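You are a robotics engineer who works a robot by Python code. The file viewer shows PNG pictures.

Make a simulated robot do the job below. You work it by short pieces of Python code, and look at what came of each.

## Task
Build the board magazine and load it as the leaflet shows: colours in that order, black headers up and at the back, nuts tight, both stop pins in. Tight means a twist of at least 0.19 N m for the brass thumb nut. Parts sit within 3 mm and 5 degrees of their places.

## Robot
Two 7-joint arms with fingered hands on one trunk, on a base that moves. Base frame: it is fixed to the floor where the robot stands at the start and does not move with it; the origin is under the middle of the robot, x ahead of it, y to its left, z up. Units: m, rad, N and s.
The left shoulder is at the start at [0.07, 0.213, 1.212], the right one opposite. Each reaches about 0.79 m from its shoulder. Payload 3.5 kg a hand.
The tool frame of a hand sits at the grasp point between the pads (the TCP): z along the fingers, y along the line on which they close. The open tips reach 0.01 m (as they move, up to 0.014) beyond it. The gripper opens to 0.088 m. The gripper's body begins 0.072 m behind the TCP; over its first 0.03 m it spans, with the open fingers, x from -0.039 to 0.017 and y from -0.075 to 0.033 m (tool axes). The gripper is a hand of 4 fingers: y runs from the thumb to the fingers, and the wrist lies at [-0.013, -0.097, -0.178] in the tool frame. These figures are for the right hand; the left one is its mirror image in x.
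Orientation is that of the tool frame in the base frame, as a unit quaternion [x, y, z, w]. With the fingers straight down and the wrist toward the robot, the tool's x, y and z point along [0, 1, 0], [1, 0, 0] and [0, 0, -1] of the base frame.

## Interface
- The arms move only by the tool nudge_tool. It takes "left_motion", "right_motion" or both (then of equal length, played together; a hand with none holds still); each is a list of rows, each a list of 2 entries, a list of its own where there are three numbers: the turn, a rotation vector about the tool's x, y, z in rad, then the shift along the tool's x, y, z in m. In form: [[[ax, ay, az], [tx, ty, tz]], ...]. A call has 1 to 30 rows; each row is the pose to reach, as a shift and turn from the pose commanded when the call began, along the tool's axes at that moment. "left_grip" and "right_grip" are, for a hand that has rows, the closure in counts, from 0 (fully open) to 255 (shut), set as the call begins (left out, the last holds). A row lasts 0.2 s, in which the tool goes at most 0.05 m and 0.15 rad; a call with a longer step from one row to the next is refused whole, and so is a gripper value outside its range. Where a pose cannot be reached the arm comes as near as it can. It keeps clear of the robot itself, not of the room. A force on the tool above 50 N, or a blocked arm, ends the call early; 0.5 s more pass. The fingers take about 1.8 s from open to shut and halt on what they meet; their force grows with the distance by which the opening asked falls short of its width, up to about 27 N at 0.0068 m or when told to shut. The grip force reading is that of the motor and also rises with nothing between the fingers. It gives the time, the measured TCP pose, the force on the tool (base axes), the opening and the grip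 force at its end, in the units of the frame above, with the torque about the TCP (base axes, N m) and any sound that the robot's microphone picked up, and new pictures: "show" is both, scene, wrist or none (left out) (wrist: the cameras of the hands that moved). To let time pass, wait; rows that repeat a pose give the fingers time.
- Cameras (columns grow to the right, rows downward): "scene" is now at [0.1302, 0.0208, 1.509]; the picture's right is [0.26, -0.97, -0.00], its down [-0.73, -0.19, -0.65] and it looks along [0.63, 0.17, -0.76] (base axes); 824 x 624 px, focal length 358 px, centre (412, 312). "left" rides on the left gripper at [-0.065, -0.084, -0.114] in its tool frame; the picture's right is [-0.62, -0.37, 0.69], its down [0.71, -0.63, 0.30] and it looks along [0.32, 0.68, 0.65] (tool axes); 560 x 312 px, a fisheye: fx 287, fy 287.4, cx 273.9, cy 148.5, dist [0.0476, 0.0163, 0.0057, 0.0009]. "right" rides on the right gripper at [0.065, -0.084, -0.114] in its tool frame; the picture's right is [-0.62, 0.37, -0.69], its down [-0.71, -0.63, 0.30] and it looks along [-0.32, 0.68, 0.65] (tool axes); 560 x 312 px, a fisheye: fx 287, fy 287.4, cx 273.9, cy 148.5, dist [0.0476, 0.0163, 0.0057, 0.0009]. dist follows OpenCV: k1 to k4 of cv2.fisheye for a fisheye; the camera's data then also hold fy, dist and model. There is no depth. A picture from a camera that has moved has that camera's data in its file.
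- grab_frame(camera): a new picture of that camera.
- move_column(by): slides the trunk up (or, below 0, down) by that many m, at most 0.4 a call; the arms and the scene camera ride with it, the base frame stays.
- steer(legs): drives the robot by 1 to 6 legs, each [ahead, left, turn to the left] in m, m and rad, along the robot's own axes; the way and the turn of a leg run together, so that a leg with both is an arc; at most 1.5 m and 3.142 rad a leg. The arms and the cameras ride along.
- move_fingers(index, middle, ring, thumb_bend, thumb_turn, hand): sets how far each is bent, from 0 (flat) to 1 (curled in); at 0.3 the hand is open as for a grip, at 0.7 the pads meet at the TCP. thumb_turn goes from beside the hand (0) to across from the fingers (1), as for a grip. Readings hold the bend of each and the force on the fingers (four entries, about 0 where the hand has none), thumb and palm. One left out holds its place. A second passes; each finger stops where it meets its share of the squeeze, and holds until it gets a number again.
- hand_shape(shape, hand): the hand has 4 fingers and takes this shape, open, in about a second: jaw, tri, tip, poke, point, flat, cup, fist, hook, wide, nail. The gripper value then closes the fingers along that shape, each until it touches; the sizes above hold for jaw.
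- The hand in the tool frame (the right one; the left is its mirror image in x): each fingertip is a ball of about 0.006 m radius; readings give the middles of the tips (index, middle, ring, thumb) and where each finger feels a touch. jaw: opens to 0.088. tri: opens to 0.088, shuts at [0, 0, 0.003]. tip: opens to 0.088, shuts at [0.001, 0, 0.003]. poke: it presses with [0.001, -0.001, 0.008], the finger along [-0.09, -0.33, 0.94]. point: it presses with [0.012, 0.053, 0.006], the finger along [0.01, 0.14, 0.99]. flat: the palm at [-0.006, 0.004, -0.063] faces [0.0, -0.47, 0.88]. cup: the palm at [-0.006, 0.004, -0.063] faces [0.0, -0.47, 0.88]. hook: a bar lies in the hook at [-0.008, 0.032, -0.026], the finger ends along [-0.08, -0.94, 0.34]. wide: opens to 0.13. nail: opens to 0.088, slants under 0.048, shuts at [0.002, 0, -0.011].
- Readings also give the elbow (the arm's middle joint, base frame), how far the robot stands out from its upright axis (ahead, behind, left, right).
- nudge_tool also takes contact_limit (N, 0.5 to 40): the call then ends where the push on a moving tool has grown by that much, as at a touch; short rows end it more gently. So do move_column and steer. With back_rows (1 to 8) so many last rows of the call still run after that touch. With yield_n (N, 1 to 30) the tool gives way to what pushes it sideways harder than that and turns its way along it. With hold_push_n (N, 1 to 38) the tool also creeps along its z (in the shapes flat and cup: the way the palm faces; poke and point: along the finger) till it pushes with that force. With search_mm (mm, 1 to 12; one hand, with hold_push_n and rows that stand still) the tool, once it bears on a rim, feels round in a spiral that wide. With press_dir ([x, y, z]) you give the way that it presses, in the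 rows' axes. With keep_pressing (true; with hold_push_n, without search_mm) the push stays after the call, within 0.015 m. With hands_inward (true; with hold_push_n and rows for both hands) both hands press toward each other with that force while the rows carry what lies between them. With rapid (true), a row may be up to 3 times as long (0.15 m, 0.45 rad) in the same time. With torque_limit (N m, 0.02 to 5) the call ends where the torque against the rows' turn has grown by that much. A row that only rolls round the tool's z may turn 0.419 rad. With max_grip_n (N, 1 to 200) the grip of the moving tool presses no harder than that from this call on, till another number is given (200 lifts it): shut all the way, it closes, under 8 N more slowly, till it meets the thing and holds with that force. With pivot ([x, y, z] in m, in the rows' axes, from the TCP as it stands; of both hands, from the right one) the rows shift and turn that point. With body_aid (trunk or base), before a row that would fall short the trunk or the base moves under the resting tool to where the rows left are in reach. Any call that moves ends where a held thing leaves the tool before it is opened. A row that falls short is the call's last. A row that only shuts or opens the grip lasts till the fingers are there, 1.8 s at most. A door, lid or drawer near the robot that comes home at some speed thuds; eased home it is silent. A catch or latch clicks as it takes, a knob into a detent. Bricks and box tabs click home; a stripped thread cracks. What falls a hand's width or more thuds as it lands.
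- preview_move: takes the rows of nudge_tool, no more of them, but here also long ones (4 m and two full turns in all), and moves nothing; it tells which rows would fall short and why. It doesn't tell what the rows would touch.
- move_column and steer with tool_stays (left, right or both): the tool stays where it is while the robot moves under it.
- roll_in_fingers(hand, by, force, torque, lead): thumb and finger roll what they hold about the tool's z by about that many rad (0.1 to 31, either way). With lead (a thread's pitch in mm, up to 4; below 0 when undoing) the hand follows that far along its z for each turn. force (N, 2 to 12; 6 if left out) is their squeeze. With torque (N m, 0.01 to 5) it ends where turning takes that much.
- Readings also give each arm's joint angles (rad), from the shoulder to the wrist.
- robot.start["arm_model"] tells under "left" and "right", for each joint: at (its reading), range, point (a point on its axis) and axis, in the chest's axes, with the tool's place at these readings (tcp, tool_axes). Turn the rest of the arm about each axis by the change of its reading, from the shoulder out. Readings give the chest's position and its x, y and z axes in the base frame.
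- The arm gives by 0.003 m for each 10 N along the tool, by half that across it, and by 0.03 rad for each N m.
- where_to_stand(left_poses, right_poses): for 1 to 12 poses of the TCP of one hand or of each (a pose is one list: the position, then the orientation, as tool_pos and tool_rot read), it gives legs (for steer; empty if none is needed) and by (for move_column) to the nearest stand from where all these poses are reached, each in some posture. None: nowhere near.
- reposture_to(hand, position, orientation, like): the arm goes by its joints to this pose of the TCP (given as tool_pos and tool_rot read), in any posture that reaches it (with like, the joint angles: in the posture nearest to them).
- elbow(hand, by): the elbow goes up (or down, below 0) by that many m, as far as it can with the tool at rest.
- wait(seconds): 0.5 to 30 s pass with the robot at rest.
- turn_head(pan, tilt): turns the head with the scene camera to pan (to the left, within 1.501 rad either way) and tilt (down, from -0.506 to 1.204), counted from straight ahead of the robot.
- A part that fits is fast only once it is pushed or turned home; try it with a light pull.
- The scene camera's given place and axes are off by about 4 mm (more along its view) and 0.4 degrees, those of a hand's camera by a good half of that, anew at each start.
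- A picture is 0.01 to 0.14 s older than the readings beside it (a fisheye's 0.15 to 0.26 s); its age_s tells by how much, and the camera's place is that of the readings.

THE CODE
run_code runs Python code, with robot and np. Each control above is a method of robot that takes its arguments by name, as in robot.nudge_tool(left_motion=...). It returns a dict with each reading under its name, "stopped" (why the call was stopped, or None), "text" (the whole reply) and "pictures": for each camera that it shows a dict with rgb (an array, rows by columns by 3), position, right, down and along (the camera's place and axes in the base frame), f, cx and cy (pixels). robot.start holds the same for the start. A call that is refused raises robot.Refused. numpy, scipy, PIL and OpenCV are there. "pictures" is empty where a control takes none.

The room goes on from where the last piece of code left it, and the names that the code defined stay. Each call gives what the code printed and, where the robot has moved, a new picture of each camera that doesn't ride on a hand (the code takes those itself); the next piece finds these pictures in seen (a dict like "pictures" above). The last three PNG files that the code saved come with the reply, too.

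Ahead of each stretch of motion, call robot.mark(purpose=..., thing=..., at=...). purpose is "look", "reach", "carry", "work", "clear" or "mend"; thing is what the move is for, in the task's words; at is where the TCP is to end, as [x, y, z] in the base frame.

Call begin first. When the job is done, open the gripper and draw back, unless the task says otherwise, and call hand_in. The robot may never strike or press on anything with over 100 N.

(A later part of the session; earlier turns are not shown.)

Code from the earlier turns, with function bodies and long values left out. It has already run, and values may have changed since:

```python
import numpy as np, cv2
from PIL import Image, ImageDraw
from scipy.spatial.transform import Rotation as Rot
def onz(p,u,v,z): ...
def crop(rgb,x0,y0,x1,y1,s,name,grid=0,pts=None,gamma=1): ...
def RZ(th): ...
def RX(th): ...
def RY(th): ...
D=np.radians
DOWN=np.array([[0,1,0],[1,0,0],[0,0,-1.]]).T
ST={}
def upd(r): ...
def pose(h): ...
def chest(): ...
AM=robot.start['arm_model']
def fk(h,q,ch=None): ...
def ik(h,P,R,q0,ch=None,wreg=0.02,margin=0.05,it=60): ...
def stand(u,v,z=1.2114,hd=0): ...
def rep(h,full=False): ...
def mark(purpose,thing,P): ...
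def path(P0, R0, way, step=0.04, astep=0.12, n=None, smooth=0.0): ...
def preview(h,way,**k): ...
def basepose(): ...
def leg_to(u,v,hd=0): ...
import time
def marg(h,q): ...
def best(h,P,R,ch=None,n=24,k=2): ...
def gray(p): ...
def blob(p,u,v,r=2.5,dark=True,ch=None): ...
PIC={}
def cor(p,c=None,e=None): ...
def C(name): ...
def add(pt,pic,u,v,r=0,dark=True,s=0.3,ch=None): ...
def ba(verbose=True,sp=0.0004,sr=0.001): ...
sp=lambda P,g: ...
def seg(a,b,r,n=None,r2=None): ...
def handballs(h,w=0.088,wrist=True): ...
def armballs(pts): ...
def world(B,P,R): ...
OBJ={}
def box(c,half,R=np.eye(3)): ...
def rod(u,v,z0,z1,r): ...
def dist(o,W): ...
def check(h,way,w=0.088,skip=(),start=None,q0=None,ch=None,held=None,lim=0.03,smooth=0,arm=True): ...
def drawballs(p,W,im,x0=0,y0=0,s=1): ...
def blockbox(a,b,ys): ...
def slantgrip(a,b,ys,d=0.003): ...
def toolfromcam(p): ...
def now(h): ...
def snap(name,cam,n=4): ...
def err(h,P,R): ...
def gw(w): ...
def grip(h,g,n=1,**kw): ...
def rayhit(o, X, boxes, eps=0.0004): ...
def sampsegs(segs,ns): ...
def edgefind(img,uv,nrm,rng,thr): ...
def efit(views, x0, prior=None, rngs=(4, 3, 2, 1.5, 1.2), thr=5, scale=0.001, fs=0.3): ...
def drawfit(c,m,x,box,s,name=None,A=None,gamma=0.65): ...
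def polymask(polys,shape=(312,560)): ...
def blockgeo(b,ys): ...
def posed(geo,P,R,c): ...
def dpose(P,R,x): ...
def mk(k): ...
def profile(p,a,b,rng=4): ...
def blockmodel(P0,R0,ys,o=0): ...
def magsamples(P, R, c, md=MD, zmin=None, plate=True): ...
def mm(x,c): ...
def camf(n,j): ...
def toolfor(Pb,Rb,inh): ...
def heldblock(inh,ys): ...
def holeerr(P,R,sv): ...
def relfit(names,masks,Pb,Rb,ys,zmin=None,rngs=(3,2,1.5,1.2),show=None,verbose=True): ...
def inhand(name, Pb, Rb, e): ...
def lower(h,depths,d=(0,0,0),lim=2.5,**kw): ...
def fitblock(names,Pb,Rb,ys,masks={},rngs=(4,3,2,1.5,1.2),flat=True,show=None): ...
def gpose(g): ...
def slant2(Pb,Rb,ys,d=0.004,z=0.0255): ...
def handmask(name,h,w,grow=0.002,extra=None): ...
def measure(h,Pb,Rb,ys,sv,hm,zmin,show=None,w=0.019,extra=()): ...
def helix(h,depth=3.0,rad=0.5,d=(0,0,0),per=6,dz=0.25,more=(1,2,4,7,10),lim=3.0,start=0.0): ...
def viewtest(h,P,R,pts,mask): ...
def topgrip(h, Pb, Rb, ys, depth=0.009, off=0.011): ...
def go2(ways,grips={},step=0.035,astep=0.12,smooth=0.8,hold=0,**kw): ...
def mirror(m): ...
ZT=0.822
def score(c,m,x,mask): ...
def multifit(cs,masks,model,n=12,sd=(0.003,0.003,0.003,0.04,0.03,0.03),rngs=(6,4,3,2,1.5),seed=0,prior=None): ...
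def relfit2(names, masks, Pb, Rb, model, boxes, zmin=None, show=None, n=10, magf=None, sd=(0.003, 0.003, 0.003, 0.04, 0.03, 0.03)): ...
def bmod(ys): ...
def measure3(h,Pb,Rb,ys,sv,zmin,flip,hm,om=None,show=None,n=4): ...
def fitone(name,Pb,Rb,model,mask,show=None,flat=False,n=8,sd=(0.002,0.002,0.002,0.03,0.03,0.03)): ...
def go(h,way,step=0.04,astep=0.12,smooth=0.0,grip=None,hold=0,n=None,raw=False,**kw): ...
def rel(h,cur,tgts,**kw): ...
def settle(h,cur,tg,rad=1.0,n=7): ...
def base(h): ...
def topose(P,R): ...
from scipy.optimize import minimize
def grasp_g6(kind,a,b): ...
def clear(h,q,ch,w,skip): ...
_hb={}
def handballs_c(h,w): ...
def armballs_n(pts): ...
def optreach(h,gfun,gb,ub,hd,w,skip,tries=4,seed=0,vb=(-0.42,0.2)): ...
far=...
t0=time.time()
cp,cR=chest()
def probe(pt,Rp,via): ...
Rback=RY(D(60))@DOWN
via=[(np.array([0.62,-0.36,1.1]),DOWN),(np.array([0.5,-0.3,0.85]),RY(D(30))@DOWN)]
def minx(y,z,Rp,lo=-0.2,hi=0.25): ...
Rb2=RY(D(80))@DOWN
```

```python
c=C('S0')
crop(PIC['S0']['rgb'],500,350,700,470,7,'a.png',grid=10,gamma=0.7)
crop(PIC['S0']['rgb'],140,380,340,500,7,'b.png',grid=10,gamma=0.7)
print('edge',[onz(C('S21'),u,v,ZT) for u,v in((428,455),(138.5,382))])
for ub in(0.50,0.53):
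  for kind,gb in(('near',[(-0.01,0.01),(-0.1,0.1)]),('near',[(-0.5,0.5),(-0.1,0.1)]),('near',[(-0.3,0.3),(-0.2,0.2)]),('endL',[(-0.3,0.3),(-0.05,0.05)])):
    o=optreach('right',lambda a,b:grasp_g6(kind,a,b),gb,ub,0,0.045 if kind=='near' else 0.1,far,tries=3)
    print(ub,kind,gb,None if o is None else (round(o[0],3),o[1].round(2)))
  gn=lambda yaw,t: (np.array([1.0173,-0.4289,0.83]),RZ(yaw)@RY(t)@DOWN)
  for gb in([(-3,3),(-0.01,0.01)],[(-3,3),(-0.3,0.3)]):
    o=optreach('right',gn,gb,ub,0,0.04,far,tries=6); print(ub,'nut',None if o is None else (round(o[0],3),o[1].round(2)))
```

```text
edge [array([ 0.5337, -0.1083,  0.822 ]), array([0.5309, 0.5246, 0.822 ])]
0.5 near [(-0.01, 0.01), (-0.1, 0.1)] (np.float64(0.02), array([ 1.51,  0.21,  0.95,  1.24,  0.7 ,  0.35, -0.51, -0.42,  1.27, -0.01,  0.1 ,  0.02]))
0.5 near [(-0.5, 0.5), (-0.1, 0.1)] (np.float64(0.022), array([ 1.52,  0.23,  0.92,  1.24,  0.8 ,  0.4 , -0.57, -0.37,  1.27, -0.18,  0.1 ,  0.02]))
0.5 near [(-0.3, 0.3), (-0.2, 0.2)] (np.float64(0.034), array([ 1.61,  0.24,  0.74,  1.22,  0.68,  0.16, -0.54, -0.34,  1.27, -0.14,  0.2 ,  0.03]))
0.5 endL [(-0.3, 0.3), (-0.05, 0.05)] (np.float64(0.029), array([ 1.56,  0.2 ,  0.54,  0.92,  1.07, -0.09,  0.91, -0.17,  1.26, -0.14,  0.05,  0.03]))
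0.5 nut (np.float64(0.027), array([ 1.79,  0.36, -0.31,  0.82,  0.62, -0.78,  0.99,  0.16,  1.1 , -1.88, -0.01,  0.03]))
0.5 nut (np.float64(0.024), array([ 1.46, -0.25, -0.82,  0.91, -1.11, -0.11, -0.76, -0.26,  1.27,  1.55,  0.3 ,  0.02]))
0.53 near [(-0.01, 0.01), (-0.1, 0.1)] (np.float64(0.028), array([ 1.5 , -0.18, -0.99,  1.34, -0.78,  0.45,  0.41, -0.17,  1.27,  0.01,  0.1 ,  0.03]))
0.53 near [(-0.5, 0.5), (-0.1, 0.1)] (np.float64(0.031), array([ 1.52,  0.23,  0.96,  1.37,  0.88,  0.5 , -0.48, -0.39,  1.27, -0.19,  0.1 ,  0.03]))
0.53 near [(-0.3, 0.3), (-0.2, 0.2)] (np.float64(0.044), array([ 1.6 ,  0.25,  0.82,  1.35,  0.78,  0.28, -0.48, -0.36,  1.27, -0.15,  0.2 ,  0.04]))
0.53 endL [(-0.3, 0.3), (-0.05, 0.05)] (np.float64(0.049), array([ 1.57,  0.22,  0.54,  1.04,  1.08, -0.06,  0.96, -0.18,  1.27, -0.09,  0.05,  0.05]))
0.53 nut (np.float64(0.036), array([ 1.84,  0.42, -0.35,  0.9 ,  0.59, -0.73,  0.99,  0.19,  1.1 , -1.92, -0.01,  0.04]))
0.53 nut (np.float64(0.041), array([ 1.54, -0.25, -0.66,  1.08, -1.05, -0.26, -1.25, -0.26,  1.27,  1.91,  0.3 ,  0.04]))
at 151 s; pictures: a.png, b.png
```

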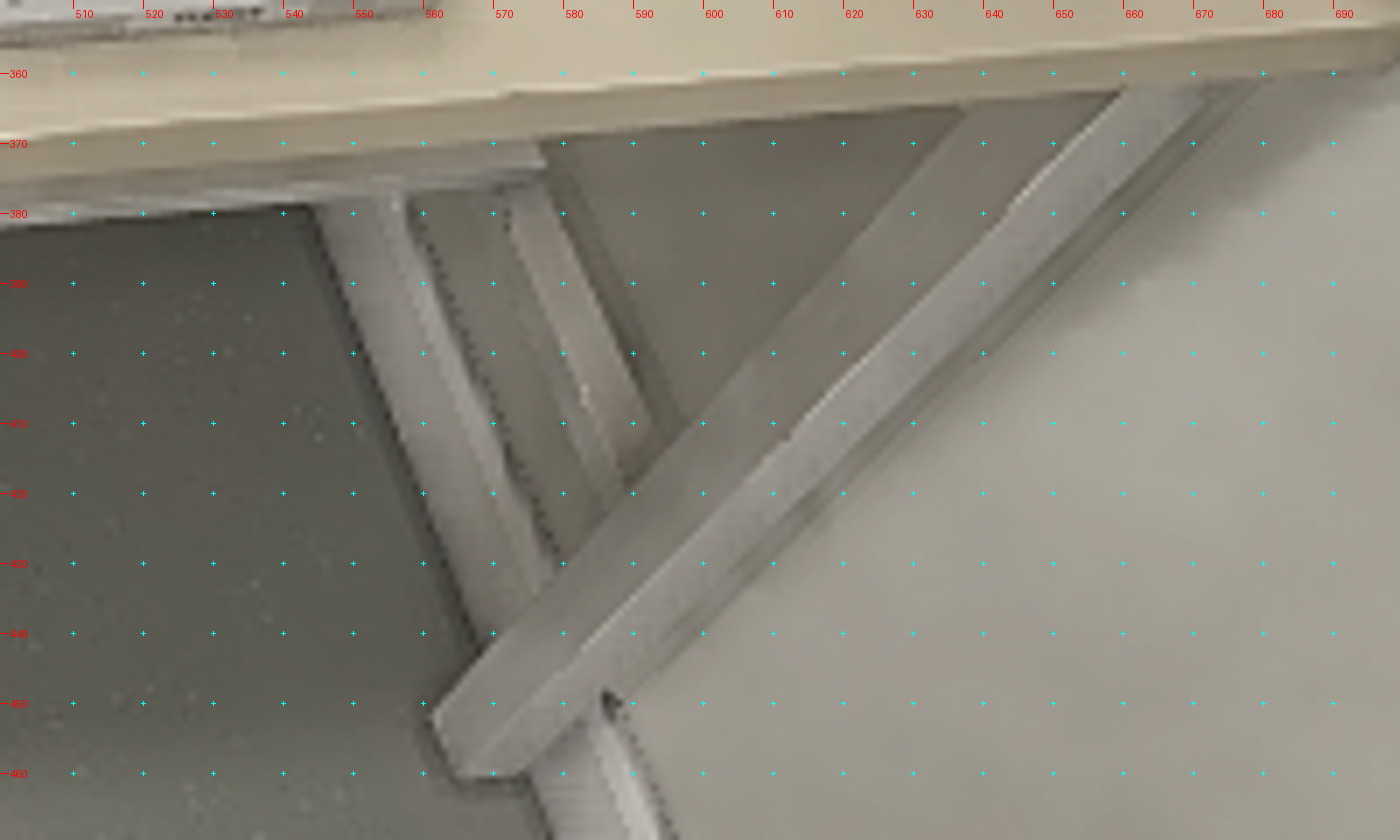

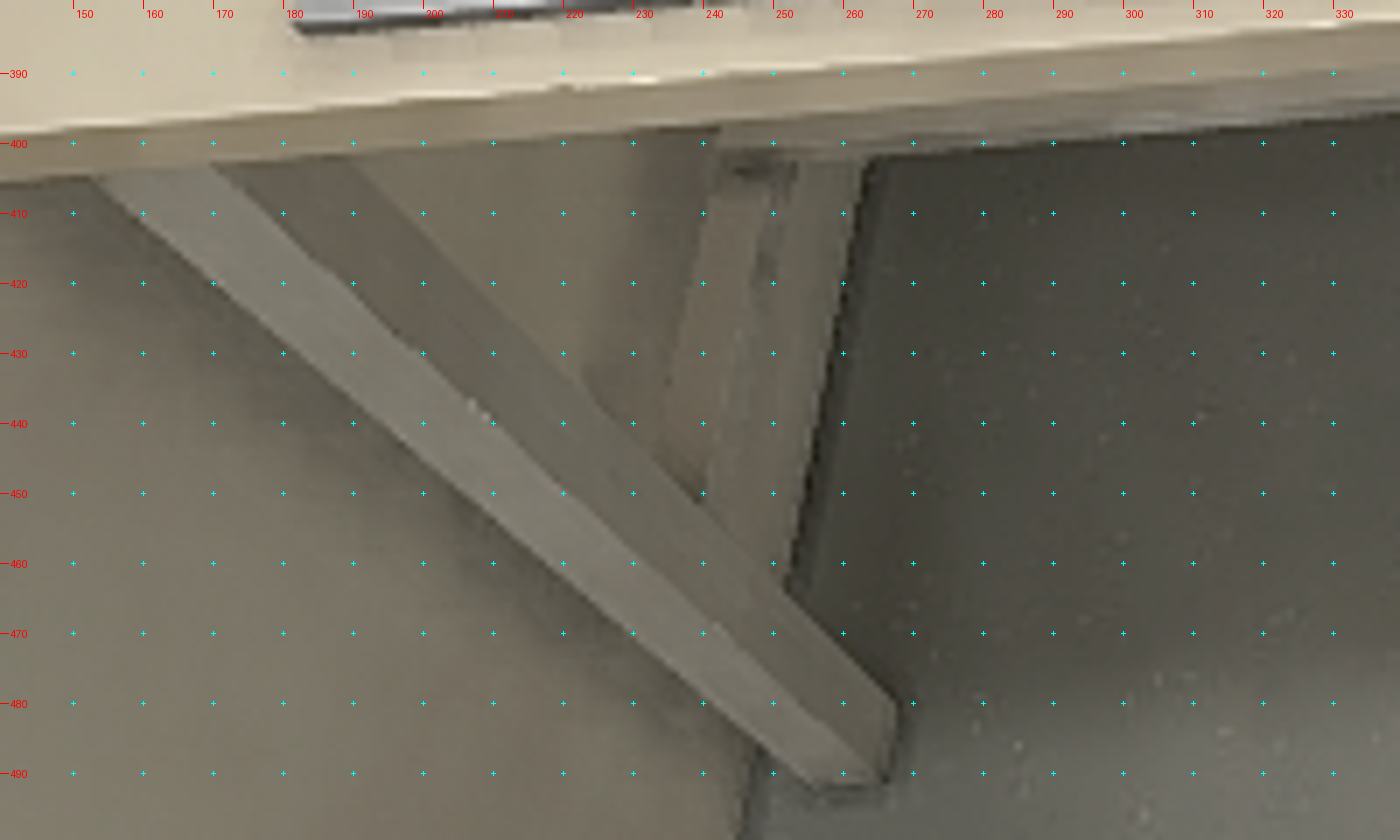

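```python
import inspect,types
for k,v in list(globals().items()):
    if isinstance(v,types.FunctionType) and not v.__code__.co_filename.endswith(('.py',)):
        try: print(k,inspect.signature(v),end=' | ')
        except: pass
print()
for k,o in OBJ.items(): print(k,o[0],*[np.round(a,3) for a in o[1:] if np.ndim(a)<2])
rep('right'); rep('left'); print(basepose())
Image.fromarray(PIC['S50']['rgb']).resize((1648,1248),Image.BICUBIC).save('a.png')
crop(PIC['R50']['rgb'],0,0,560,312,3,'b.png',grid=50,gamma=0.7)
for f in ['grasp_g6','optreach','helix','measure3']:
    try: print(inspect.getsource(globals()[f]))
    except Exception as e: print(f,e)
```

```text
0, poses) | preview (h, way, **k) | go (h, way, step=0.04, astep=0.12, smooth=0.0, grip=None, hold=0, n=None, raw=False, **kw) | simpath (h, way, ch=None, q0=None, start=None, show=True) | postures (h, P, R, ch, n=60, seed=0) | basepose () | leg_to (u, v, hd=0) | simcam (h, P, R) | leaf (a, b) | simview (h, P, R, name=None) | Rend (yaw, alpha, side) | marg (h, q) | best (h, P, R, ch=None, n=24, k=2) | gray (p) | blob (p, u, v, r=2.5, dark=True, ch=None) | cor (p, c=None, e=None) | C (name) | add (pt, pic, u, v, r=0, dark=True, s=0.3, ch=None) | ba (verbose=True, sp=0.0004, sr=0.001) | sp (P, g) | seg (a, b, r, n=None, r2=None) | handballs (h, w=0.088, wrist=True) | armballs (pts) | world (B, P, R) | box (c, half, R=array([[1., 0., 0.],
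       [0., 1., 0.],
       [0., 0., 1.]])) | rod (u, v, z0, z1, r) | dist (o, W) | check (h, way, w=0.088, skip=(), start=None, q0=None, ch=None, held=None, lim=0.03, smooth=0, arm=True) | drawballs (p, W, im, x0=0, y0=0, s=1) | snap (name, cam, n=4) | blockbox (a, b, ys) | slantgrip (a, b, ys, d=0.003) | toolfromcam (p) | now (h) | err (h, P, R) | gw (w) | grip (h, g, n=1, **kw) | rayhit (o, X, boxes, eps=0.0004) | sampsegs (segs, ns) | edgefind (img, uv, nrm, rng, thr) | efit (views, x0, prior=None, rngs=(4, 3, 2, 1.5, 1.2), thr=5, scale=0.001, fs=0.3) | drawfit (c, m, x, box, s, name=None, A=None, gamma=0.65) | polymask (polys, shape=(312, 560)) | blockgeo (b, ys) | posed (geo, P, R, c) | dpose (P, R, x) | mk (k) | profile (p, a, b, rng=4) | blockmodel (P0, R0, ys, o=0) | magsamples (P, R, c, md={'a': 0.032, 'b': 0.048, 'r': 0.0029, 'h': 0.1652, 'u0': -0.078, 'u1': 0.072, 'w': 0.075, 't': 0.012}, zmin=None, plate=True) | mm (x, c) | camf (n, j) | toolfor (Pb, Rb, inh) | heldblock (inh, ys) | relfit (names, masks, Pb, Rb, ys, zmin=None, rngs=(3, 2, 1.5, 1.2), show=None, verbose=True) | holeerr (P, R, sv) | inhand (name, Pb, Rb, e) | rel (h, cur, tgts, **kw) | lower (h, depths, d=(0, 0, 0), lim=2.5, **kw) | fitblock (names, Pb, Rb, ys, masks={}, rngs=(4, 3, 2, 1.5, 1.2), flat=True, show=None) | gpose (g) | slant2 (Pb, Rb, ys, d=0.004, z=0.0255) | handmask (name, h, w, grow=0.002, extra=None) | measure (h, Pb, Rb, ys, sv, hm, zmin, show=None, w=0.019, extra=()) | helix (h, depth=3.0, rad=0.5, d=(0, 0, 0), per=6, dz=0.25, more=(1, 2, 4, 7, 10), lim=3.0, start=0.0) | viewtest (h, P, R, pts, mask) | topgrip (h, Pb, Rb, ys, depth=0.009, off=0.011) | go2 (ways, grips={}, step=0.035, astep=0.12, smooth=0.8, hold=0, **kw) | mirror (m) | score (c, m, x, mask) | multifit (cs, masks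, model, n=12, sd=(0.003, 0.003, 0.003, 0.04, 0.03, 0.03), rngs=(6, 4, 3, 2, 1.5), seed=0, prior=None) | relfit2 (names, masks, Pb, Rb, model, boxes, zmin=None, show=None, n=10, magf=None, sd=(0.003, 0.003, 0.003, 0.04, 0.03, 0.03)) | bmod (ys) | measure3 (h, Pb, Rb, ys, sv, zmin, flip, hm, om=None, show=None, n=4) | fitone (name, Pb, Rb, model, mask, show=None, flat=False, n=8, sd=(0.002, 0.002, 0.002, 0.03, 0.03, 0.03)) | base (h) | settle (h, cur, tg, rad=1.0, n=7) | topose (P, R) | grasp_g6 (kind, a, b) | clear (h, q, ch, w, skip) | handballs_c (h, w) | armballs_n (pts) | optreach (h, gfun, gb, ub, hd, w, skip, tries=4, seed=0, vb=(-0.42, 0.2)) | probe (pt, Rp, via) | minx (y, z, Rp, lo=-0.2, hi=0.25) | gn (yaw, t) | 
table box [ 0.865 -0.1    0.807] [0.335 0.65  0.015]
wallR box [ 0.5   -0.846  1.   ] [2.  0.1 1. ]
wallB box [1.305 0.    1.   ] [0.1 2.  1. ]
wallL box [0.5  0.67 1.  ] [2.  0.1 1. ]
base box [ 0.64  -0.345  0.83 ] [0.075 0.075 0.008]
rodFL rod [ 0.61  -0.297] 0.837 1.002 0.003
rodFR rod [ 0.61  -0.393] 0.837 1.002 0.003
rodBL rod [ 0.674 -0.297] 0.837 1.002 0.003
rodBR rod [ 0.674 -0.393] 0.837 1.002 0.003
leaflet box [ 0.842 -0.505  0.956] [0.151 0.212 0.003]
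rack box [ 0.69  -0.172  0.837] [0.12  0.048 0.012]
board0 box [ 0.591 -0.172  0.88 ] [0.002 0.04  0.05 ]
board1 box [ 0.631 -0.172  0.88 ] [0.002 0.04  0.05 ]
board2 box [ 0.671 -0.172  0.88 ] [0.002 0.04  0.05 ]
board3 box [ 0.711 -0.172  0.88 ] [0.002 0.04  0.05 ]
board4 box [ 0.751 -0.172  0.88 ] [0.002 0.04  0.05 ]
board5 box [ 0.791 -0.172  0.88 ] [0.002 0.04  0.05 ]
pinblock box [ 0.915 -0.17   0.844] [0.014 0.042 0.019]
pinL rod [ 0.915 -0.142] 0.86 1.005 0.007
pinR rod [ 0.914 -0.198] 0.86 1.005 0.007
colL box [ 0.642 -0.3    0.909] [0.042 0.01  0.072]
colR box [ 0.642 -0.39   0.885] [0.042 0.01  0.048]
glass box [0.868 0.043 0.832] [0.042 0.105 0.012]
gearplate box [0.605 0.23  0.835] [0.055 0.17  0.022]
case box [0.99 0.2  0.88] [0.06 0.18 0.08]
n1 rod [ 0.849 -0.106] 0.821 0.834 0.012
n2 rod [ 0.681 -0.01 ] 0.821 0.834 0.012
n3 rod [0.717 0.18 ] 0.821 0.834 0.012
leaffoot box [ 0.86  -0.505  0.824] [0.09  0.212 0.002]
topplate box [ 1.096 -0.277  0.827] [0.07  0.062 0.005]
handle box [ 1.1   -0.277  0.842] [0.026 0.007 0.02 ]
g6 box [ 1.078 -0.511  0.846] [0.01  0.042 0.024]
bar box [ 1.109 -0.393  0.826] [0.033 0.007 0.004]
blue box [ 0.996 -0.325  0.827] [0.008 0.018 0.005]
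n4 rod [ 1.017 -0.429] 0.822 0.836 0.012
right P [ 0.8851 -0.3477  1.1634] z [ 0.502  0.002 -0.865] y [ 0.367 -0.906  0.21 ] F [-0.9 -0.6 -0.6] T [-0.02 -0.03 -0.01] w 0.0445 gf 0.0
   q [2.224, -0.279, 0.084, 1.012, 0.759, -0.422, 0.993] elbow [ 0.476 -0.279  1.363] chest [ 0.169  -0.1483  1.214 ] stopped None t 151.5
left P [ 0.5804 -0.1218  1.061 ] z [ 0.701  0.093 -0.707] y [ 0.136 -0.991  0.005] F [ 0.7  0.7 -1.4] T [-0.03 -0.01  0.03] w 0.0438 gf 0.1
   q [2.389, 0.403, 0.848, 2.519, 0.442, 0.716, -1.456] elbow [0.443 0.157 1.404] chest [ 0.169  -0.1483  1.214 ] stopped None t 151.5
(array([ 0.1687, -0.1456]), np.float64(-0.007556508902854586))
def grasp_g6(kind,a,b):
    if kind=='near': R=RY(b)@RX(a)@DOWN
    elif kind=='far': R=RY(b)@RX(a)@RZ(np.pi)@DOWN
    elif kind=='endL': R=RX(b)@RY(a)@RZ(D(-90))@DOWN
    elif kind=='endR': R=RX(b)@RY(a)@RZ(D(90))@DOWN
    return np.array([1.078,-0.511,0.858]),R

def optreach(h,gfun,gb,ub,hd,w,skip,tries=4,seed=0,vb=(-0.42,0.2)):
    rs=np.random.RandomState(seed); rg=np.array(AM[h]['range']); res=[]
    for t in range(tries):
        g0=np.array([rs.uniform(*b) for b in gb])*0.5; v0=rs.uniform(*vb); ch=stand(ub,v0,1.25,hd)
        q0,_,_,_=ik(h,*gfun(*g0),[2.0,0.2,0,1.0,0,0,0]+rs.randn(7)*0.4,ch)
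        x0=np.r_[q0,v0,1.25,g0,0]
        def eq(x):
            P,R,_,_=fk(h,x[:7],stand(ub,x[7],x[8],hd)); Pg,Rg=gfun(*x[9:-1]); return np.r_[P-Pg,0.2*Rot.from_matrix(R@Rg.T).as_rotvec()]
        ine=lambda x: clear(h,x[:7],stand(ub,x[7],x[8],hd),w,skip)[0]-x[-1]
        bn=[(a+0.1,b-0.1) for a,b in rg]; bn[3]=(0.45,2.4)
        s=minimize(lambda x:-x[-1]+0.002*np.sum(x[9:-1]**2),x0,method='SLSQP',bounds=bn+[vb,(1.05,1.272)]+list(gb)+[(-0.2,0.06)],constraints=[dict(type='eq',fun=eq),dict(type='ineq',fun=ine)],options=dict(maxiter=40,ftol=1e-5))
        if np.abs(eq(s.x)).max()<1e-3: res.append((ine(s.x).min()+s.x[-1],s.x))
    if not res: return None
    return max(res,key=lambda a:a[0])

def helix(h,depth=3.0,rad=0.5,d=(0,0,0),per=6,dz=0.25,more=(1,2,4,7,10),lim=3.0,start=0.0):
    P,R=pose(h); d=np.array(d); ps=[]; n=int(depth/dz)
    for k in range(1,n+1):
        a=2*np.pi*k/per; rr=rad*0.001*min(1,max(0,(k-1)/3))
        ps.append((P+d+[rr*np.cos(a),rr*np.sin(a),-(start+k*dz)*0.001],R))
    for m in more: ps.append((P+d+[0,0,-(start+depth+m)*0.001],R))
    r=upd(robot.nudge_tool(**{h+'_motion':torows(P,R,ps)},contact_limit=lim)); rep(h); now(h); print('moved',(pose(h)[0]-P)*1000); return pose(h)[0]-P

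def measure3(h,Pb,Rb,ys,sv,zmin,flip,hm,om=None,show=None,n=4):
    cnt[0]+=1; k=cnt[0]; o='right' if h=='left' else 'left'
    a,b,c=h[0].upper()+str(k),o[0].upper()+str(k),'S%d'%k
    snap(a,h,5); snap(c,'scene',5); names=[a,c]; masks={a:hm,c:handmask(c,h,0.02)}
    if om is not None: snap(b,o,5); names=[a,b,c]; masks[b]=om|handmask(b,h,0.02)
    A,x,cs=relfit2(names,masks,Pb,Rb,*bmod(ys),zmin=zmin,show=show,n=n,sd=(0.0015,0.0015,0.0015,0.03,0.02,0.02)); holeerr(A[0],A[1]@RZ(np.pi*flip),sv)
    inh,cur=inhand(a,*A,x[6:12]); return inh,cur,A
at 151 s; pictures: a.png, b.png
```

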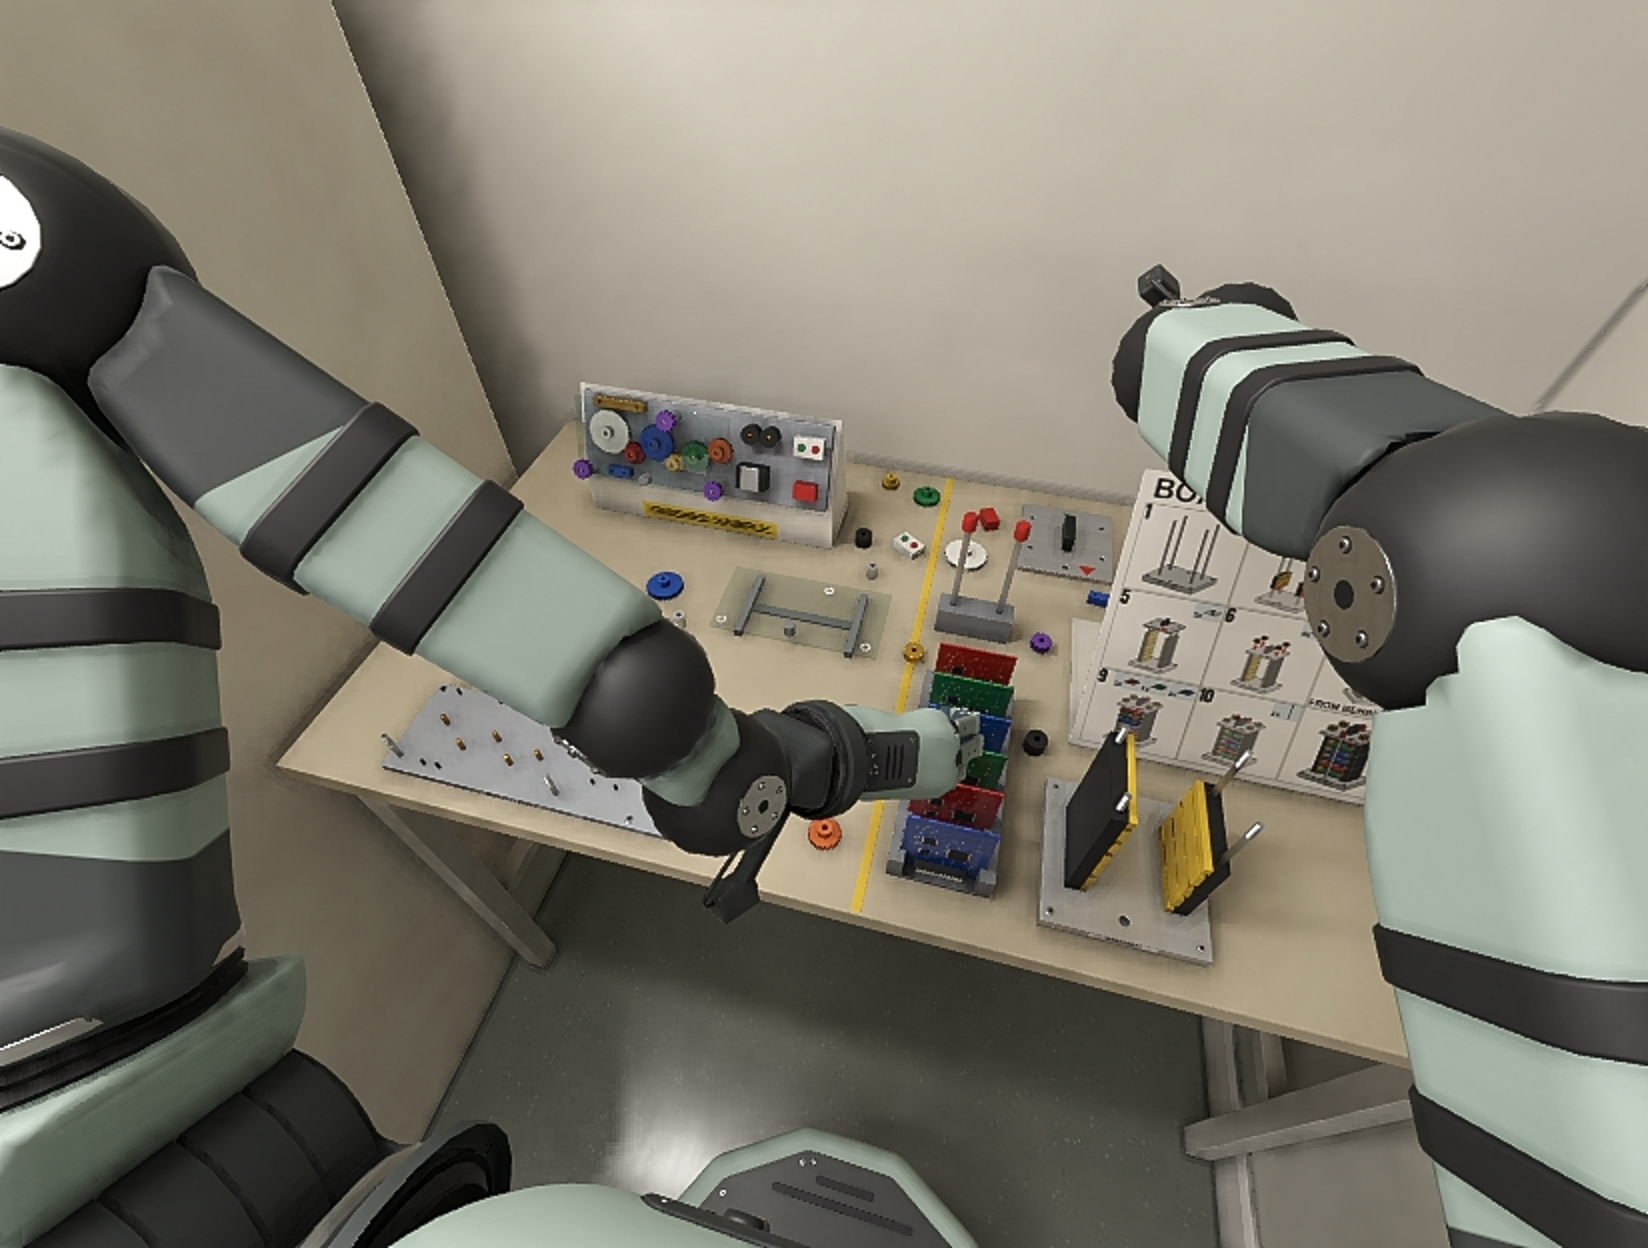

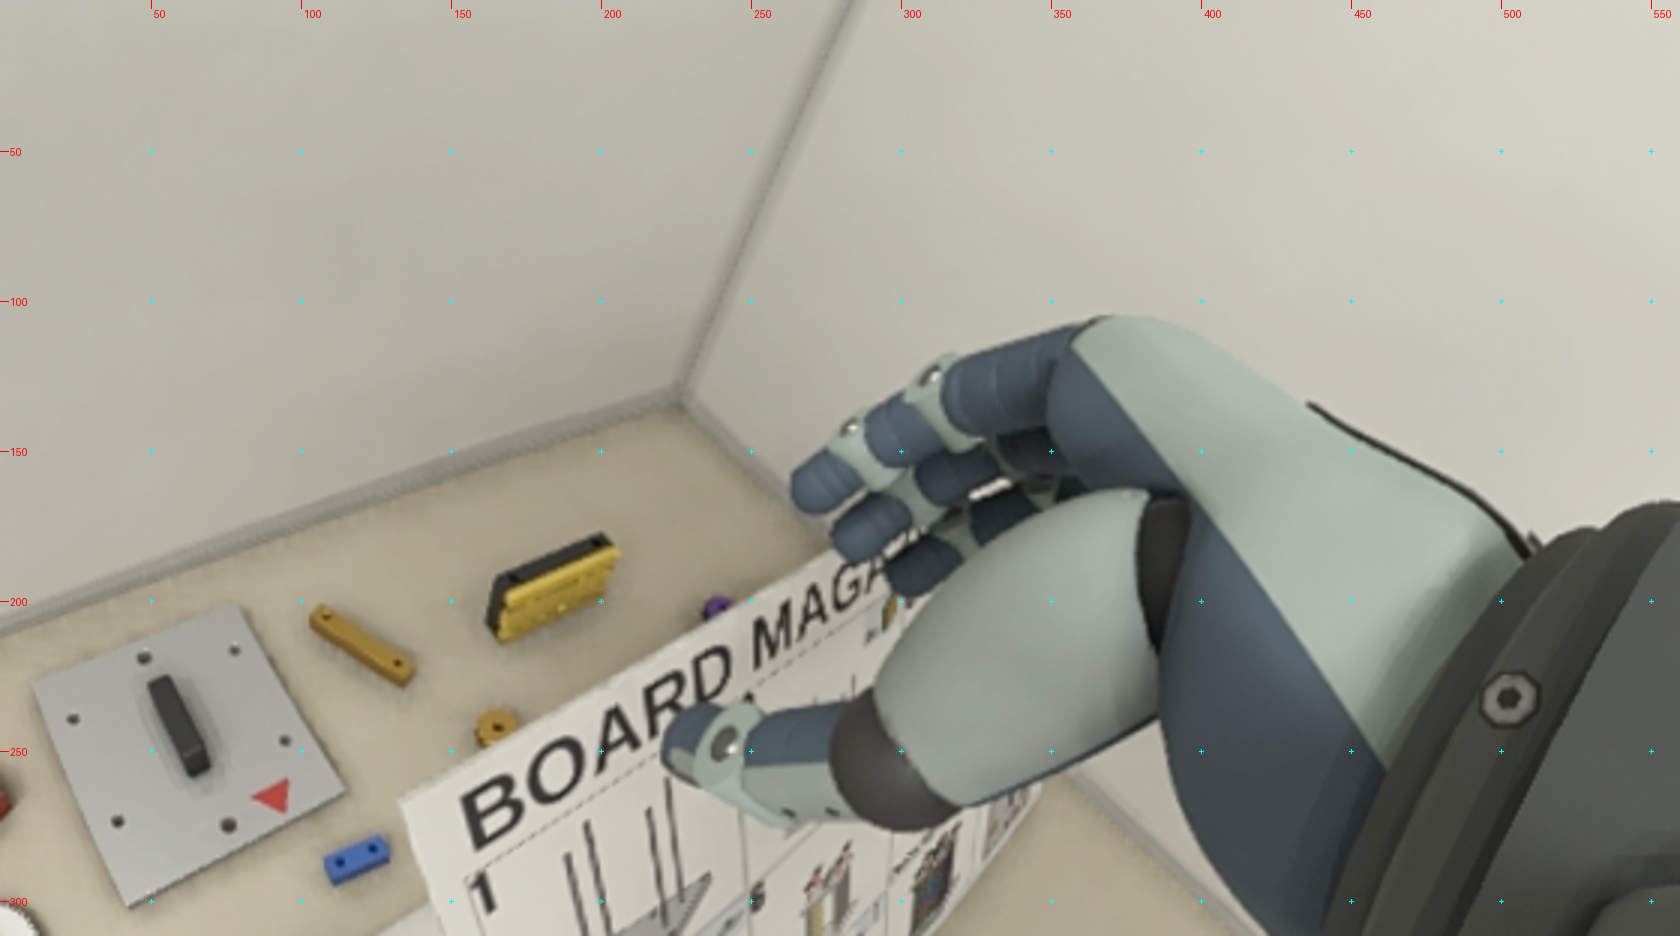

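```python
Pg6=np.array([1.0814,-0.5115,ZT]); Rg6=RZ(D(-90))
print('ZT',ZT)
Pt,Rt,inh=topgrip('right',Pg6,RZ(D(-90)),-1); print(Pt,Rt)
def simgo(h,start,q0,way,ch,w,skip,held=None,smooth=0):
    q=np.array(q0,float); B=handballs_c(h,w); res={}; me=0; mm=9
    if held is not None: B=np.vstack([B,held])
    ps=path(*start,way,0.02,0.08,smooth=smooth*2)
    for i,(P,R) in enumerate(ps):
        q,ep,er,pts=ik(h,P,R,q,ch); me=max(me,ep+0.2*er); mm=min(mm,marg(h,q)); W=np.vstack([world(B,P,R),armballs_n(pts)])
        for k,o in OBJ.items():
            if k in skip: continue
            d=dist(o,W); j=d.argmin()
            if d[j]<res.get(k,(0.07,))[0]: res[k]=(round(float(d[j]),3),round((i+1)/len(ps),2),'arm%d'%(j-len(B)) if j>=len(B) else B[j,:3].round(2).tolist())
    return q,round(me,4),round(mm,2),res,pts
q0=np.array(ST['right_joint angles']); P0,R0=pose('right'); ch0=stand(0.169,-0.148,1.272)
for ub in(0.48,0.52):
  for vb in(-0.1,-0.17,-0.25,-0.36):
    for a,b in((0,0),(0,0.12)):
        Rg=RY(b)@RX(a)@DOWN; Pg=np.array([1.078,-0.5005,0.861]); sh=np.array([ub-0.169,vb+0.148,0]); hov=Pg+[0.0,0,0.28]
        q,me,mm,res,_=simgo('right',(P0+[0,0,0.058],R0),q0,[(hov-sh,Rg)],ch0,0.045,far)
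        ch=stand(ub,vb,1.272)
        q2,me2,mm2,res2,pts=simgo('right',(hov,Rg),q,[(Pg,Rg)],ch,0.045,far)
        print(ub,vb,a,b,'|',me,mm,'|',me2,mm2,q2.round(2),pts[3].round(2),res2)
```

```text
ZT 0.822
[ 1.0781 -0.5005  0.861 ] [[-0.  1.  0.]
 [ 1.  0.  0.]
 [ 0.  0. -1.]]
0.48 -0.1 0 0 | 0.0 0.18 | 0.0001 0.56 [ 1.66  0.45 -0.09  1.08 -0.31  0.03 -0.35] [ 0.81 -0.44  1.27] {'leaflet': (-0.021, 1.0, 'arm17')}
0.48 -0.1 0 0.12 | 0.0 0.18 | 0.0001 0.61 [ 1.64  0.42 -0.08  0.97 -0.25 -0.16 -0.31] [ 0.82 -0.44  1.26] {'leaflet': (-0.003, 1.0, 'arm16')}
0.48 -0.17 0 0 | 0.0 0.17 | 0.0 0.52 [ 1.72  0.3  -0.08  1.25 -0.21  0.16 -0.26] [ 0.83 -0.47  1.29] {'leaflet': (-0.012, 1.0, 'arm17')}
0.48 -0.17 0 0.12 | 0.0 0.17 | 0.0 0.56 [ 1.71  0.28 -0.06  1.16 -0.17 -0.04 -0.23] [ 0.83 -0.47  1.28] {'leaflet': (0.007, 1.0, 'arm17')}
0.48 -0.25 0 0 | 0.0 0.16 | 0.0 0.49 [ 1.75  0.12 -0.03  1.35 -0.08  0.24 -0.11] [ 0.84 -0.5   1.3 ] {'leaflet': (-0.006, 1.0, 'arm17')}
0.48 -0.25 0 0.12 | 0.0 0.16 | 0.0 0.5 [ 1.74  0.12 -0.02  1.26 -0.06  0.03 -0.1 ] [ 0.84 -0.5   1.29] {'leaflet': (0.012, 1.0, 'arm17')}
0.48 -0.36 0 0 | 0.0 0.15 | 0.0 0.26 [ 1.75 -0.14  0.04  1.34  0.1   0.23  0.13] [ 0.84 -0.53  1.3 ] {'leaflet': (-0.007, 1.0, 'arm17')}
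0.48 -0.36 0 0.12 | 0.0 0.15 | 0.0 0.28 [ 1.74 -0.12  0.05  1.25  0.09  0.03  0.1 ] [ 0.84 -0.54  1.29] {'leaflet': (0.012, 1.0, 'arm17')}
0.52 -0.1 0 0 | 0.0001 0.18 | 0.0 0.44 [ 1.76  0.5  -0.11  1.31 -0.32  0.15 -0.46] [ 0.85 -0.46  1.29] {'leaflet': (-0.013, 1.0, 'arm17')}
0.52 -0.1 0 0.12 | 0.0001 0.18 | 0.0 0.48 [ 1.75  0.47 -0.1   1.23 -0.25 -0.02 -0.4 ] [ 0.85 -0.45  1.29] {'leaflet': (0.008, 1.0, 'arm17')}
0.52 -0.17 0 0 | 0.0 0.17 | 0.0 0.41 [ 1.8   0.35 -0.08  1.46 -0.22  0.28 -0.35] [ 0.86 -0.49  1.31] {'leaflet': (-0.004, 1.0, 'arm17')}
0.52 -0.17 0 0.12 | 0.0 0.17 | 0.0 0.44 [ 1.8   0.32 -0.07  1.38 -0.16  0.1  -0.3 ] [ 0.87 -0.48  1.31] {'leaflet': (0.016, 1.0, 'arm17')}
0.52 -0.25 0 0 | 0.0 0.16 | 0.0 0.4 [ 1.81  0.15 -0.02  1.55 -0.08  0.38 -0.16] [ 0.88 -0.51  1.31] {'leaflet': (0.003, 1.0, 'arm17')}
0.52 -0.25 0 0.12 | 0.0 0.16 | 0.0 0.43 [ 1.82  0.14 -0.01  1.47 -0.05  0.18 -0.14] [ 0.88 -0.51  1.32] {'leaflet': (0.022, 1.0, 'arm17')}
0.52 -0.36 0 0 | 0.0 0.15 | 0.0 0.26 [ 1.81 -0.14  0.07  1.54  0.13  0.37  0.15] [ 0.88 -0.53  1.31] {'leaflet': (0.003, 1.0, 'arm17')}
0.52 -0.36 0 0.12 | 0.0 0.15 | 0.0 0.28 [ 1.81 -0.12  0.08  1.47  0.11  0.17  0.12] [ 0.88 -0.53  1.32] {'leaflet': (0.022, 1.0, 'arm17')}
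at 151 s; pictures: none, as the robot has not moved
```

```python
p=C('S50'); im=Image.fromarray(p['rgb']).resize((1648,1248),Image.BICUBIC)
for h in('left','right'):
    pts=fk(h,ST[h+'_joint angles'])[2]; drawballs(p,armballs_n(pts),im,0,0,2); drawballs(p,world(handballs(h,0.044),*pose(h)),im,0,0,2); print(pts.round(3))
im.save('a.png')
```

```text
[[ 0.237 -0.004  1.214]
 [ 0.238  0.063  1.214]
 [ 0.294  0.098  1.274]
 [ 0.444  0.157  1.405]
 [ 0.444 -0.012  1.259]
 [ 0.448 -0.04   1.193]
 [ 0.483 -0.069  1.162]]
[[ 0.234 -0.295  1.214]
 [ 0.234 -0.362  1.214]
 [ 0.302 -0.338  1.266]
 [ 0.477 -0.281  1.363]
 [ 0.687 -0.23   1.307]
 [ 0.747 -0.266  1.292]
 [ 0.782 -0.296  1.261]]
at 151 s; pictures: a.png
```

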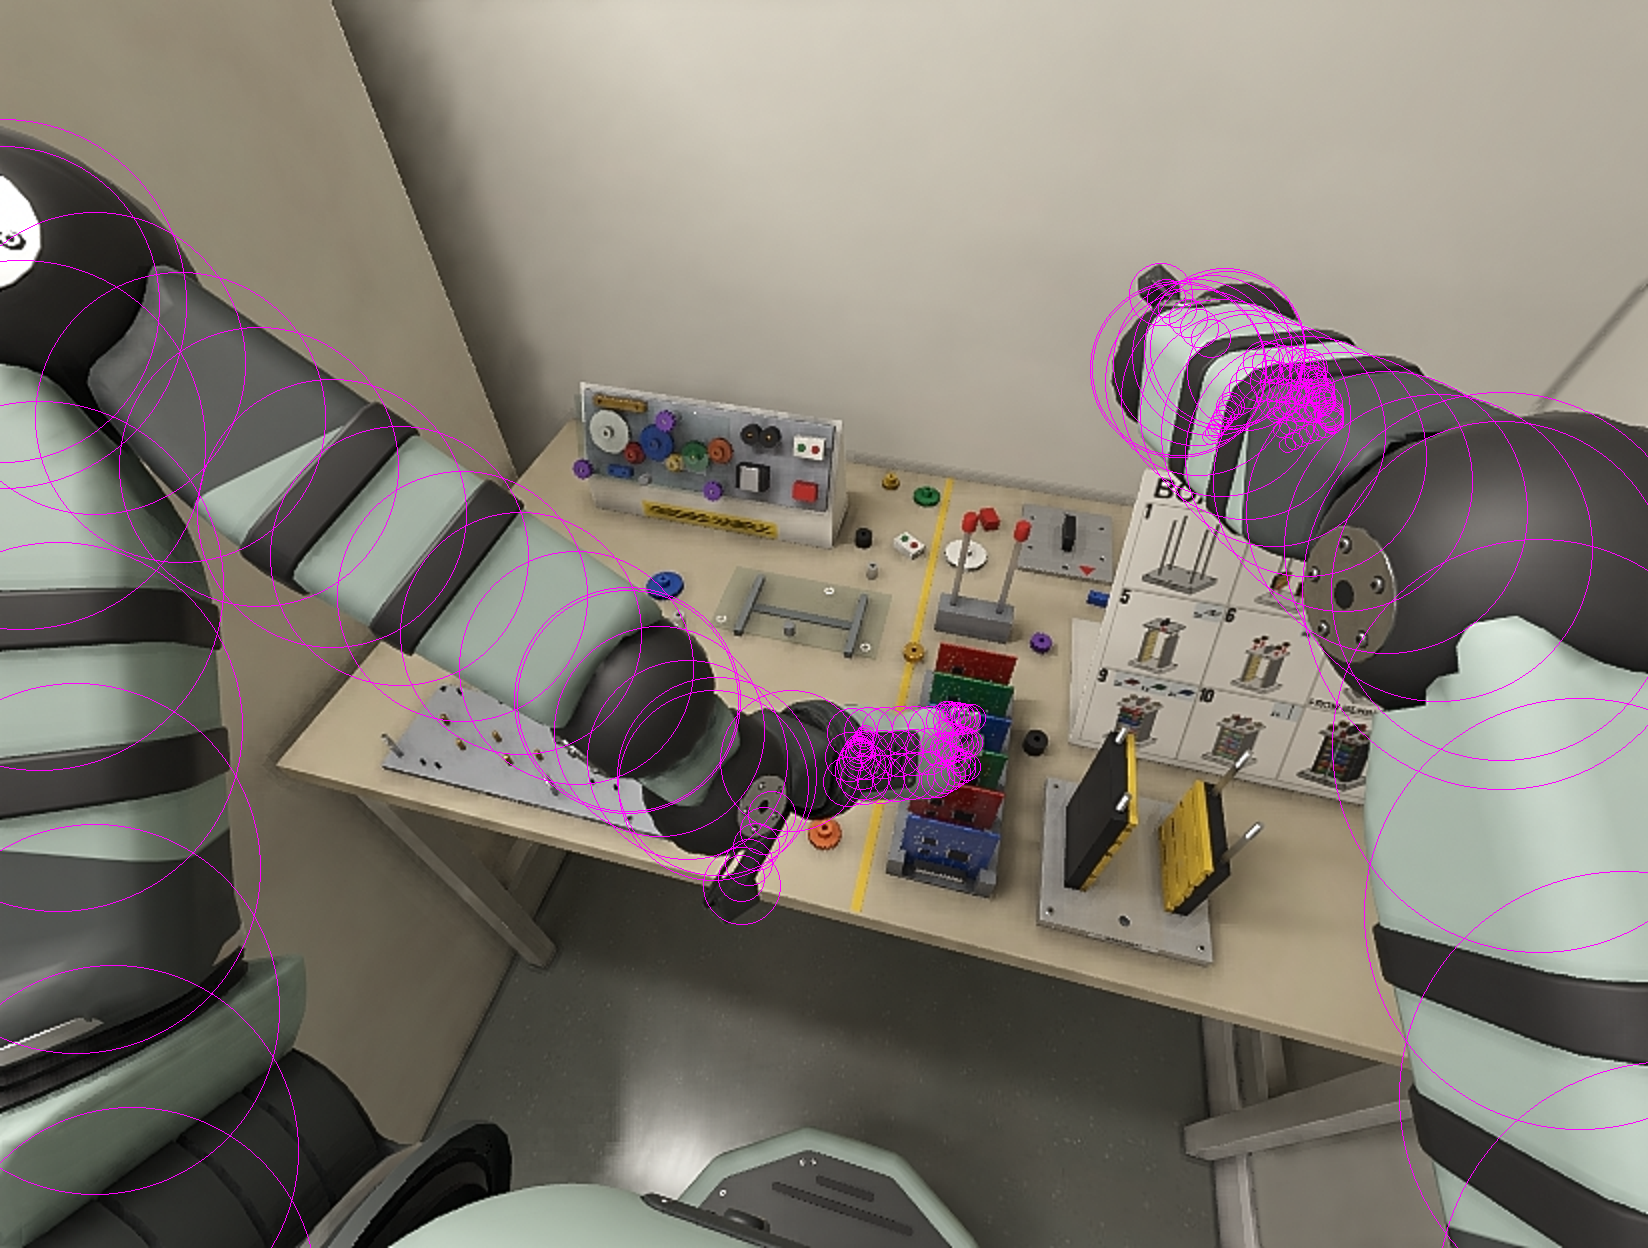

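```python
UB,VB=0.52,-0.22
Rg=RY(0.13)@DOWN; Pg=np.array([1.078,-0.5005,0.861])
mark('reach','sixth guide block',Pg)
r=upd(robot.move_column(by=0.057)); rep('right'); rep('left')
bp,bh=basepose(); sh=np.r_[np.array([UB,VB])-bp,0]
hov=Pg+[0.005,0,0.30]
print(preview('right',[(hov-sh,Rg)]))
check('right',[(hov-sh,Rg)],0.045)
```

```text
right P [ 0.8874 -0.3479  1.22  ] z [ 0.499  0.003 -0.867] y [ 0.37  -0.905  0.21 ] F [-0.3 -0.3 -0.5] T [-0.    0.05  0.01] w 0.0445 gf 0.0
   q [2.218, -0.267, 0.115, 1.007, 0.789, -0.401, 0.97] elbow [ 0.48  -0.284  1.423] chest [ 0.1708 -0.1485  1.2733] stopped None t 152.7
left P [ 0.5814 -0.1199  1.1149] z [ 0.698  0.094 -0.71 ] y [ 0.137 -0.991  0.003] F [0.5 0.6 0.2] T [0.01 0.01 0.  ] w 0.0438 gf 0.1
   q [2.372, 0.41, 0.86, 2.519, 0.457, 0.721, -1.457] elbow [0.446 0.159 1.462] chest [ 0.1708 -0.1485  1.2733] stopped None t 152.7
every row is in reach
right fingertips at the last pose, as now bent (base frame): [[0.858, -0.134, 1.153], [0.863, -0.147, 1.154], [0.868, -0.16, 1.157], [0.804, -0.158, 1.162]]
ik err 0.0002 q [ 2.6   0.17 -0.07  1.68  0.01 -0.4  -0.19]
at 153 s; pictures: scene
```

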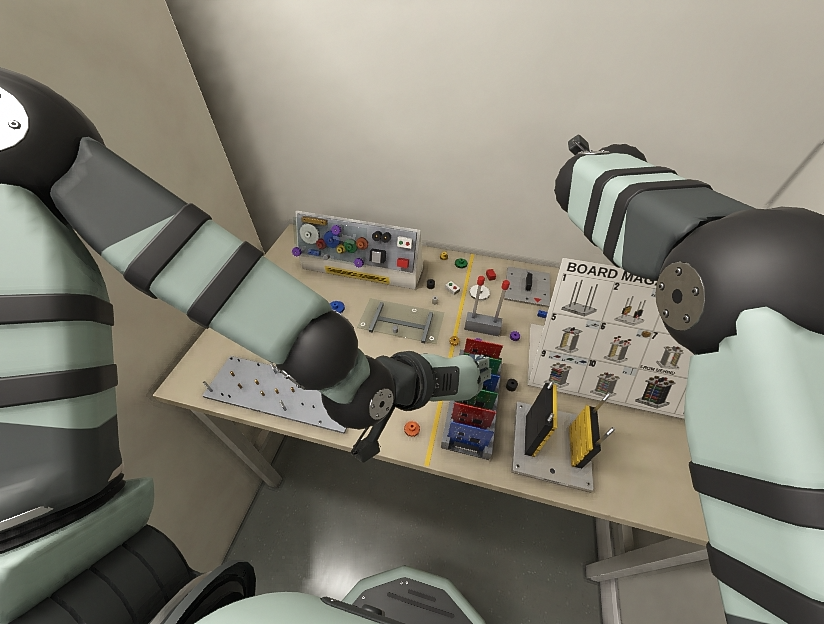

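```python
go('right',[(hov-sh,Rg)],step=0.04,astep=0.13); rep('right')
r=upd(robot.steer(legs=[leg_to(0.42,VB,0)])); print(r['stopped'],basepose(),ST['time']); rep('right'); rep('left')
snap('L51','left',3); snap('R51','right',3)
crop(PIC['L51']['rgb'],0,0,560,312,2,'a.png',gamma=0.7); crop(PIC['R51']['rgb'],0,0,560,312,2,'b.png',gamma=0.7)
```

```text
right P [ 0.7288 -0.4279  1.1597] z [-0.127 -0.003 -0.992] y [ 0.992  0.002 -0.127] F [ 0.2 -0.4  0.2] T [-0.04  0.    0.04] w 0.0445 gf 0.1
   q [2.616, 0.171, -0.077, 1.703, 0.016, -0.384, -0.202] elbow [ 0.403 -0.417  1.511] chest [ 0.1701 -0.1504  1.2721] stopped None t 155.3
None (array([ 0.4164, -0.2207]), np.float64(0.0014434910971454218)) 157.6
right P [ 0.9755 -0.4971  1.1612] z [-0.122 -0.003 -0.992] y [ 0.992  0.002 -0.122] F [0.8 0.2 0.3] T [ 0.02  0.03 -0.02] w 0.0445 gf 0.0
   q [2.62, 0.171, -0.077, 1.707, 0.016, -0.382, -0.201] elbow [ 0.653 -0.487  1.51 ] chest [ 0.4155 -0.2204  1.2723] stopped None t 157.6
left P [ 0.8266 -0.1909  1.1173] z [ 0.703  0.098 -0.704] y [ 0.141 -0.99   0.002] F [ 0.4  0.3 -0.1] T [-0.01 -0.01 -0.01] w 0.0438 gf 0.0
   q [2.377, 0.412, 0.862, 2.52, 0.459, 0.719, -1.456] elbow [0.694 0.089 1.463] chest [ 0.4155 -0.2204  1.2723] stopped None t 157.6
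at 158 s; pictures: scene, a.png, b.png
```

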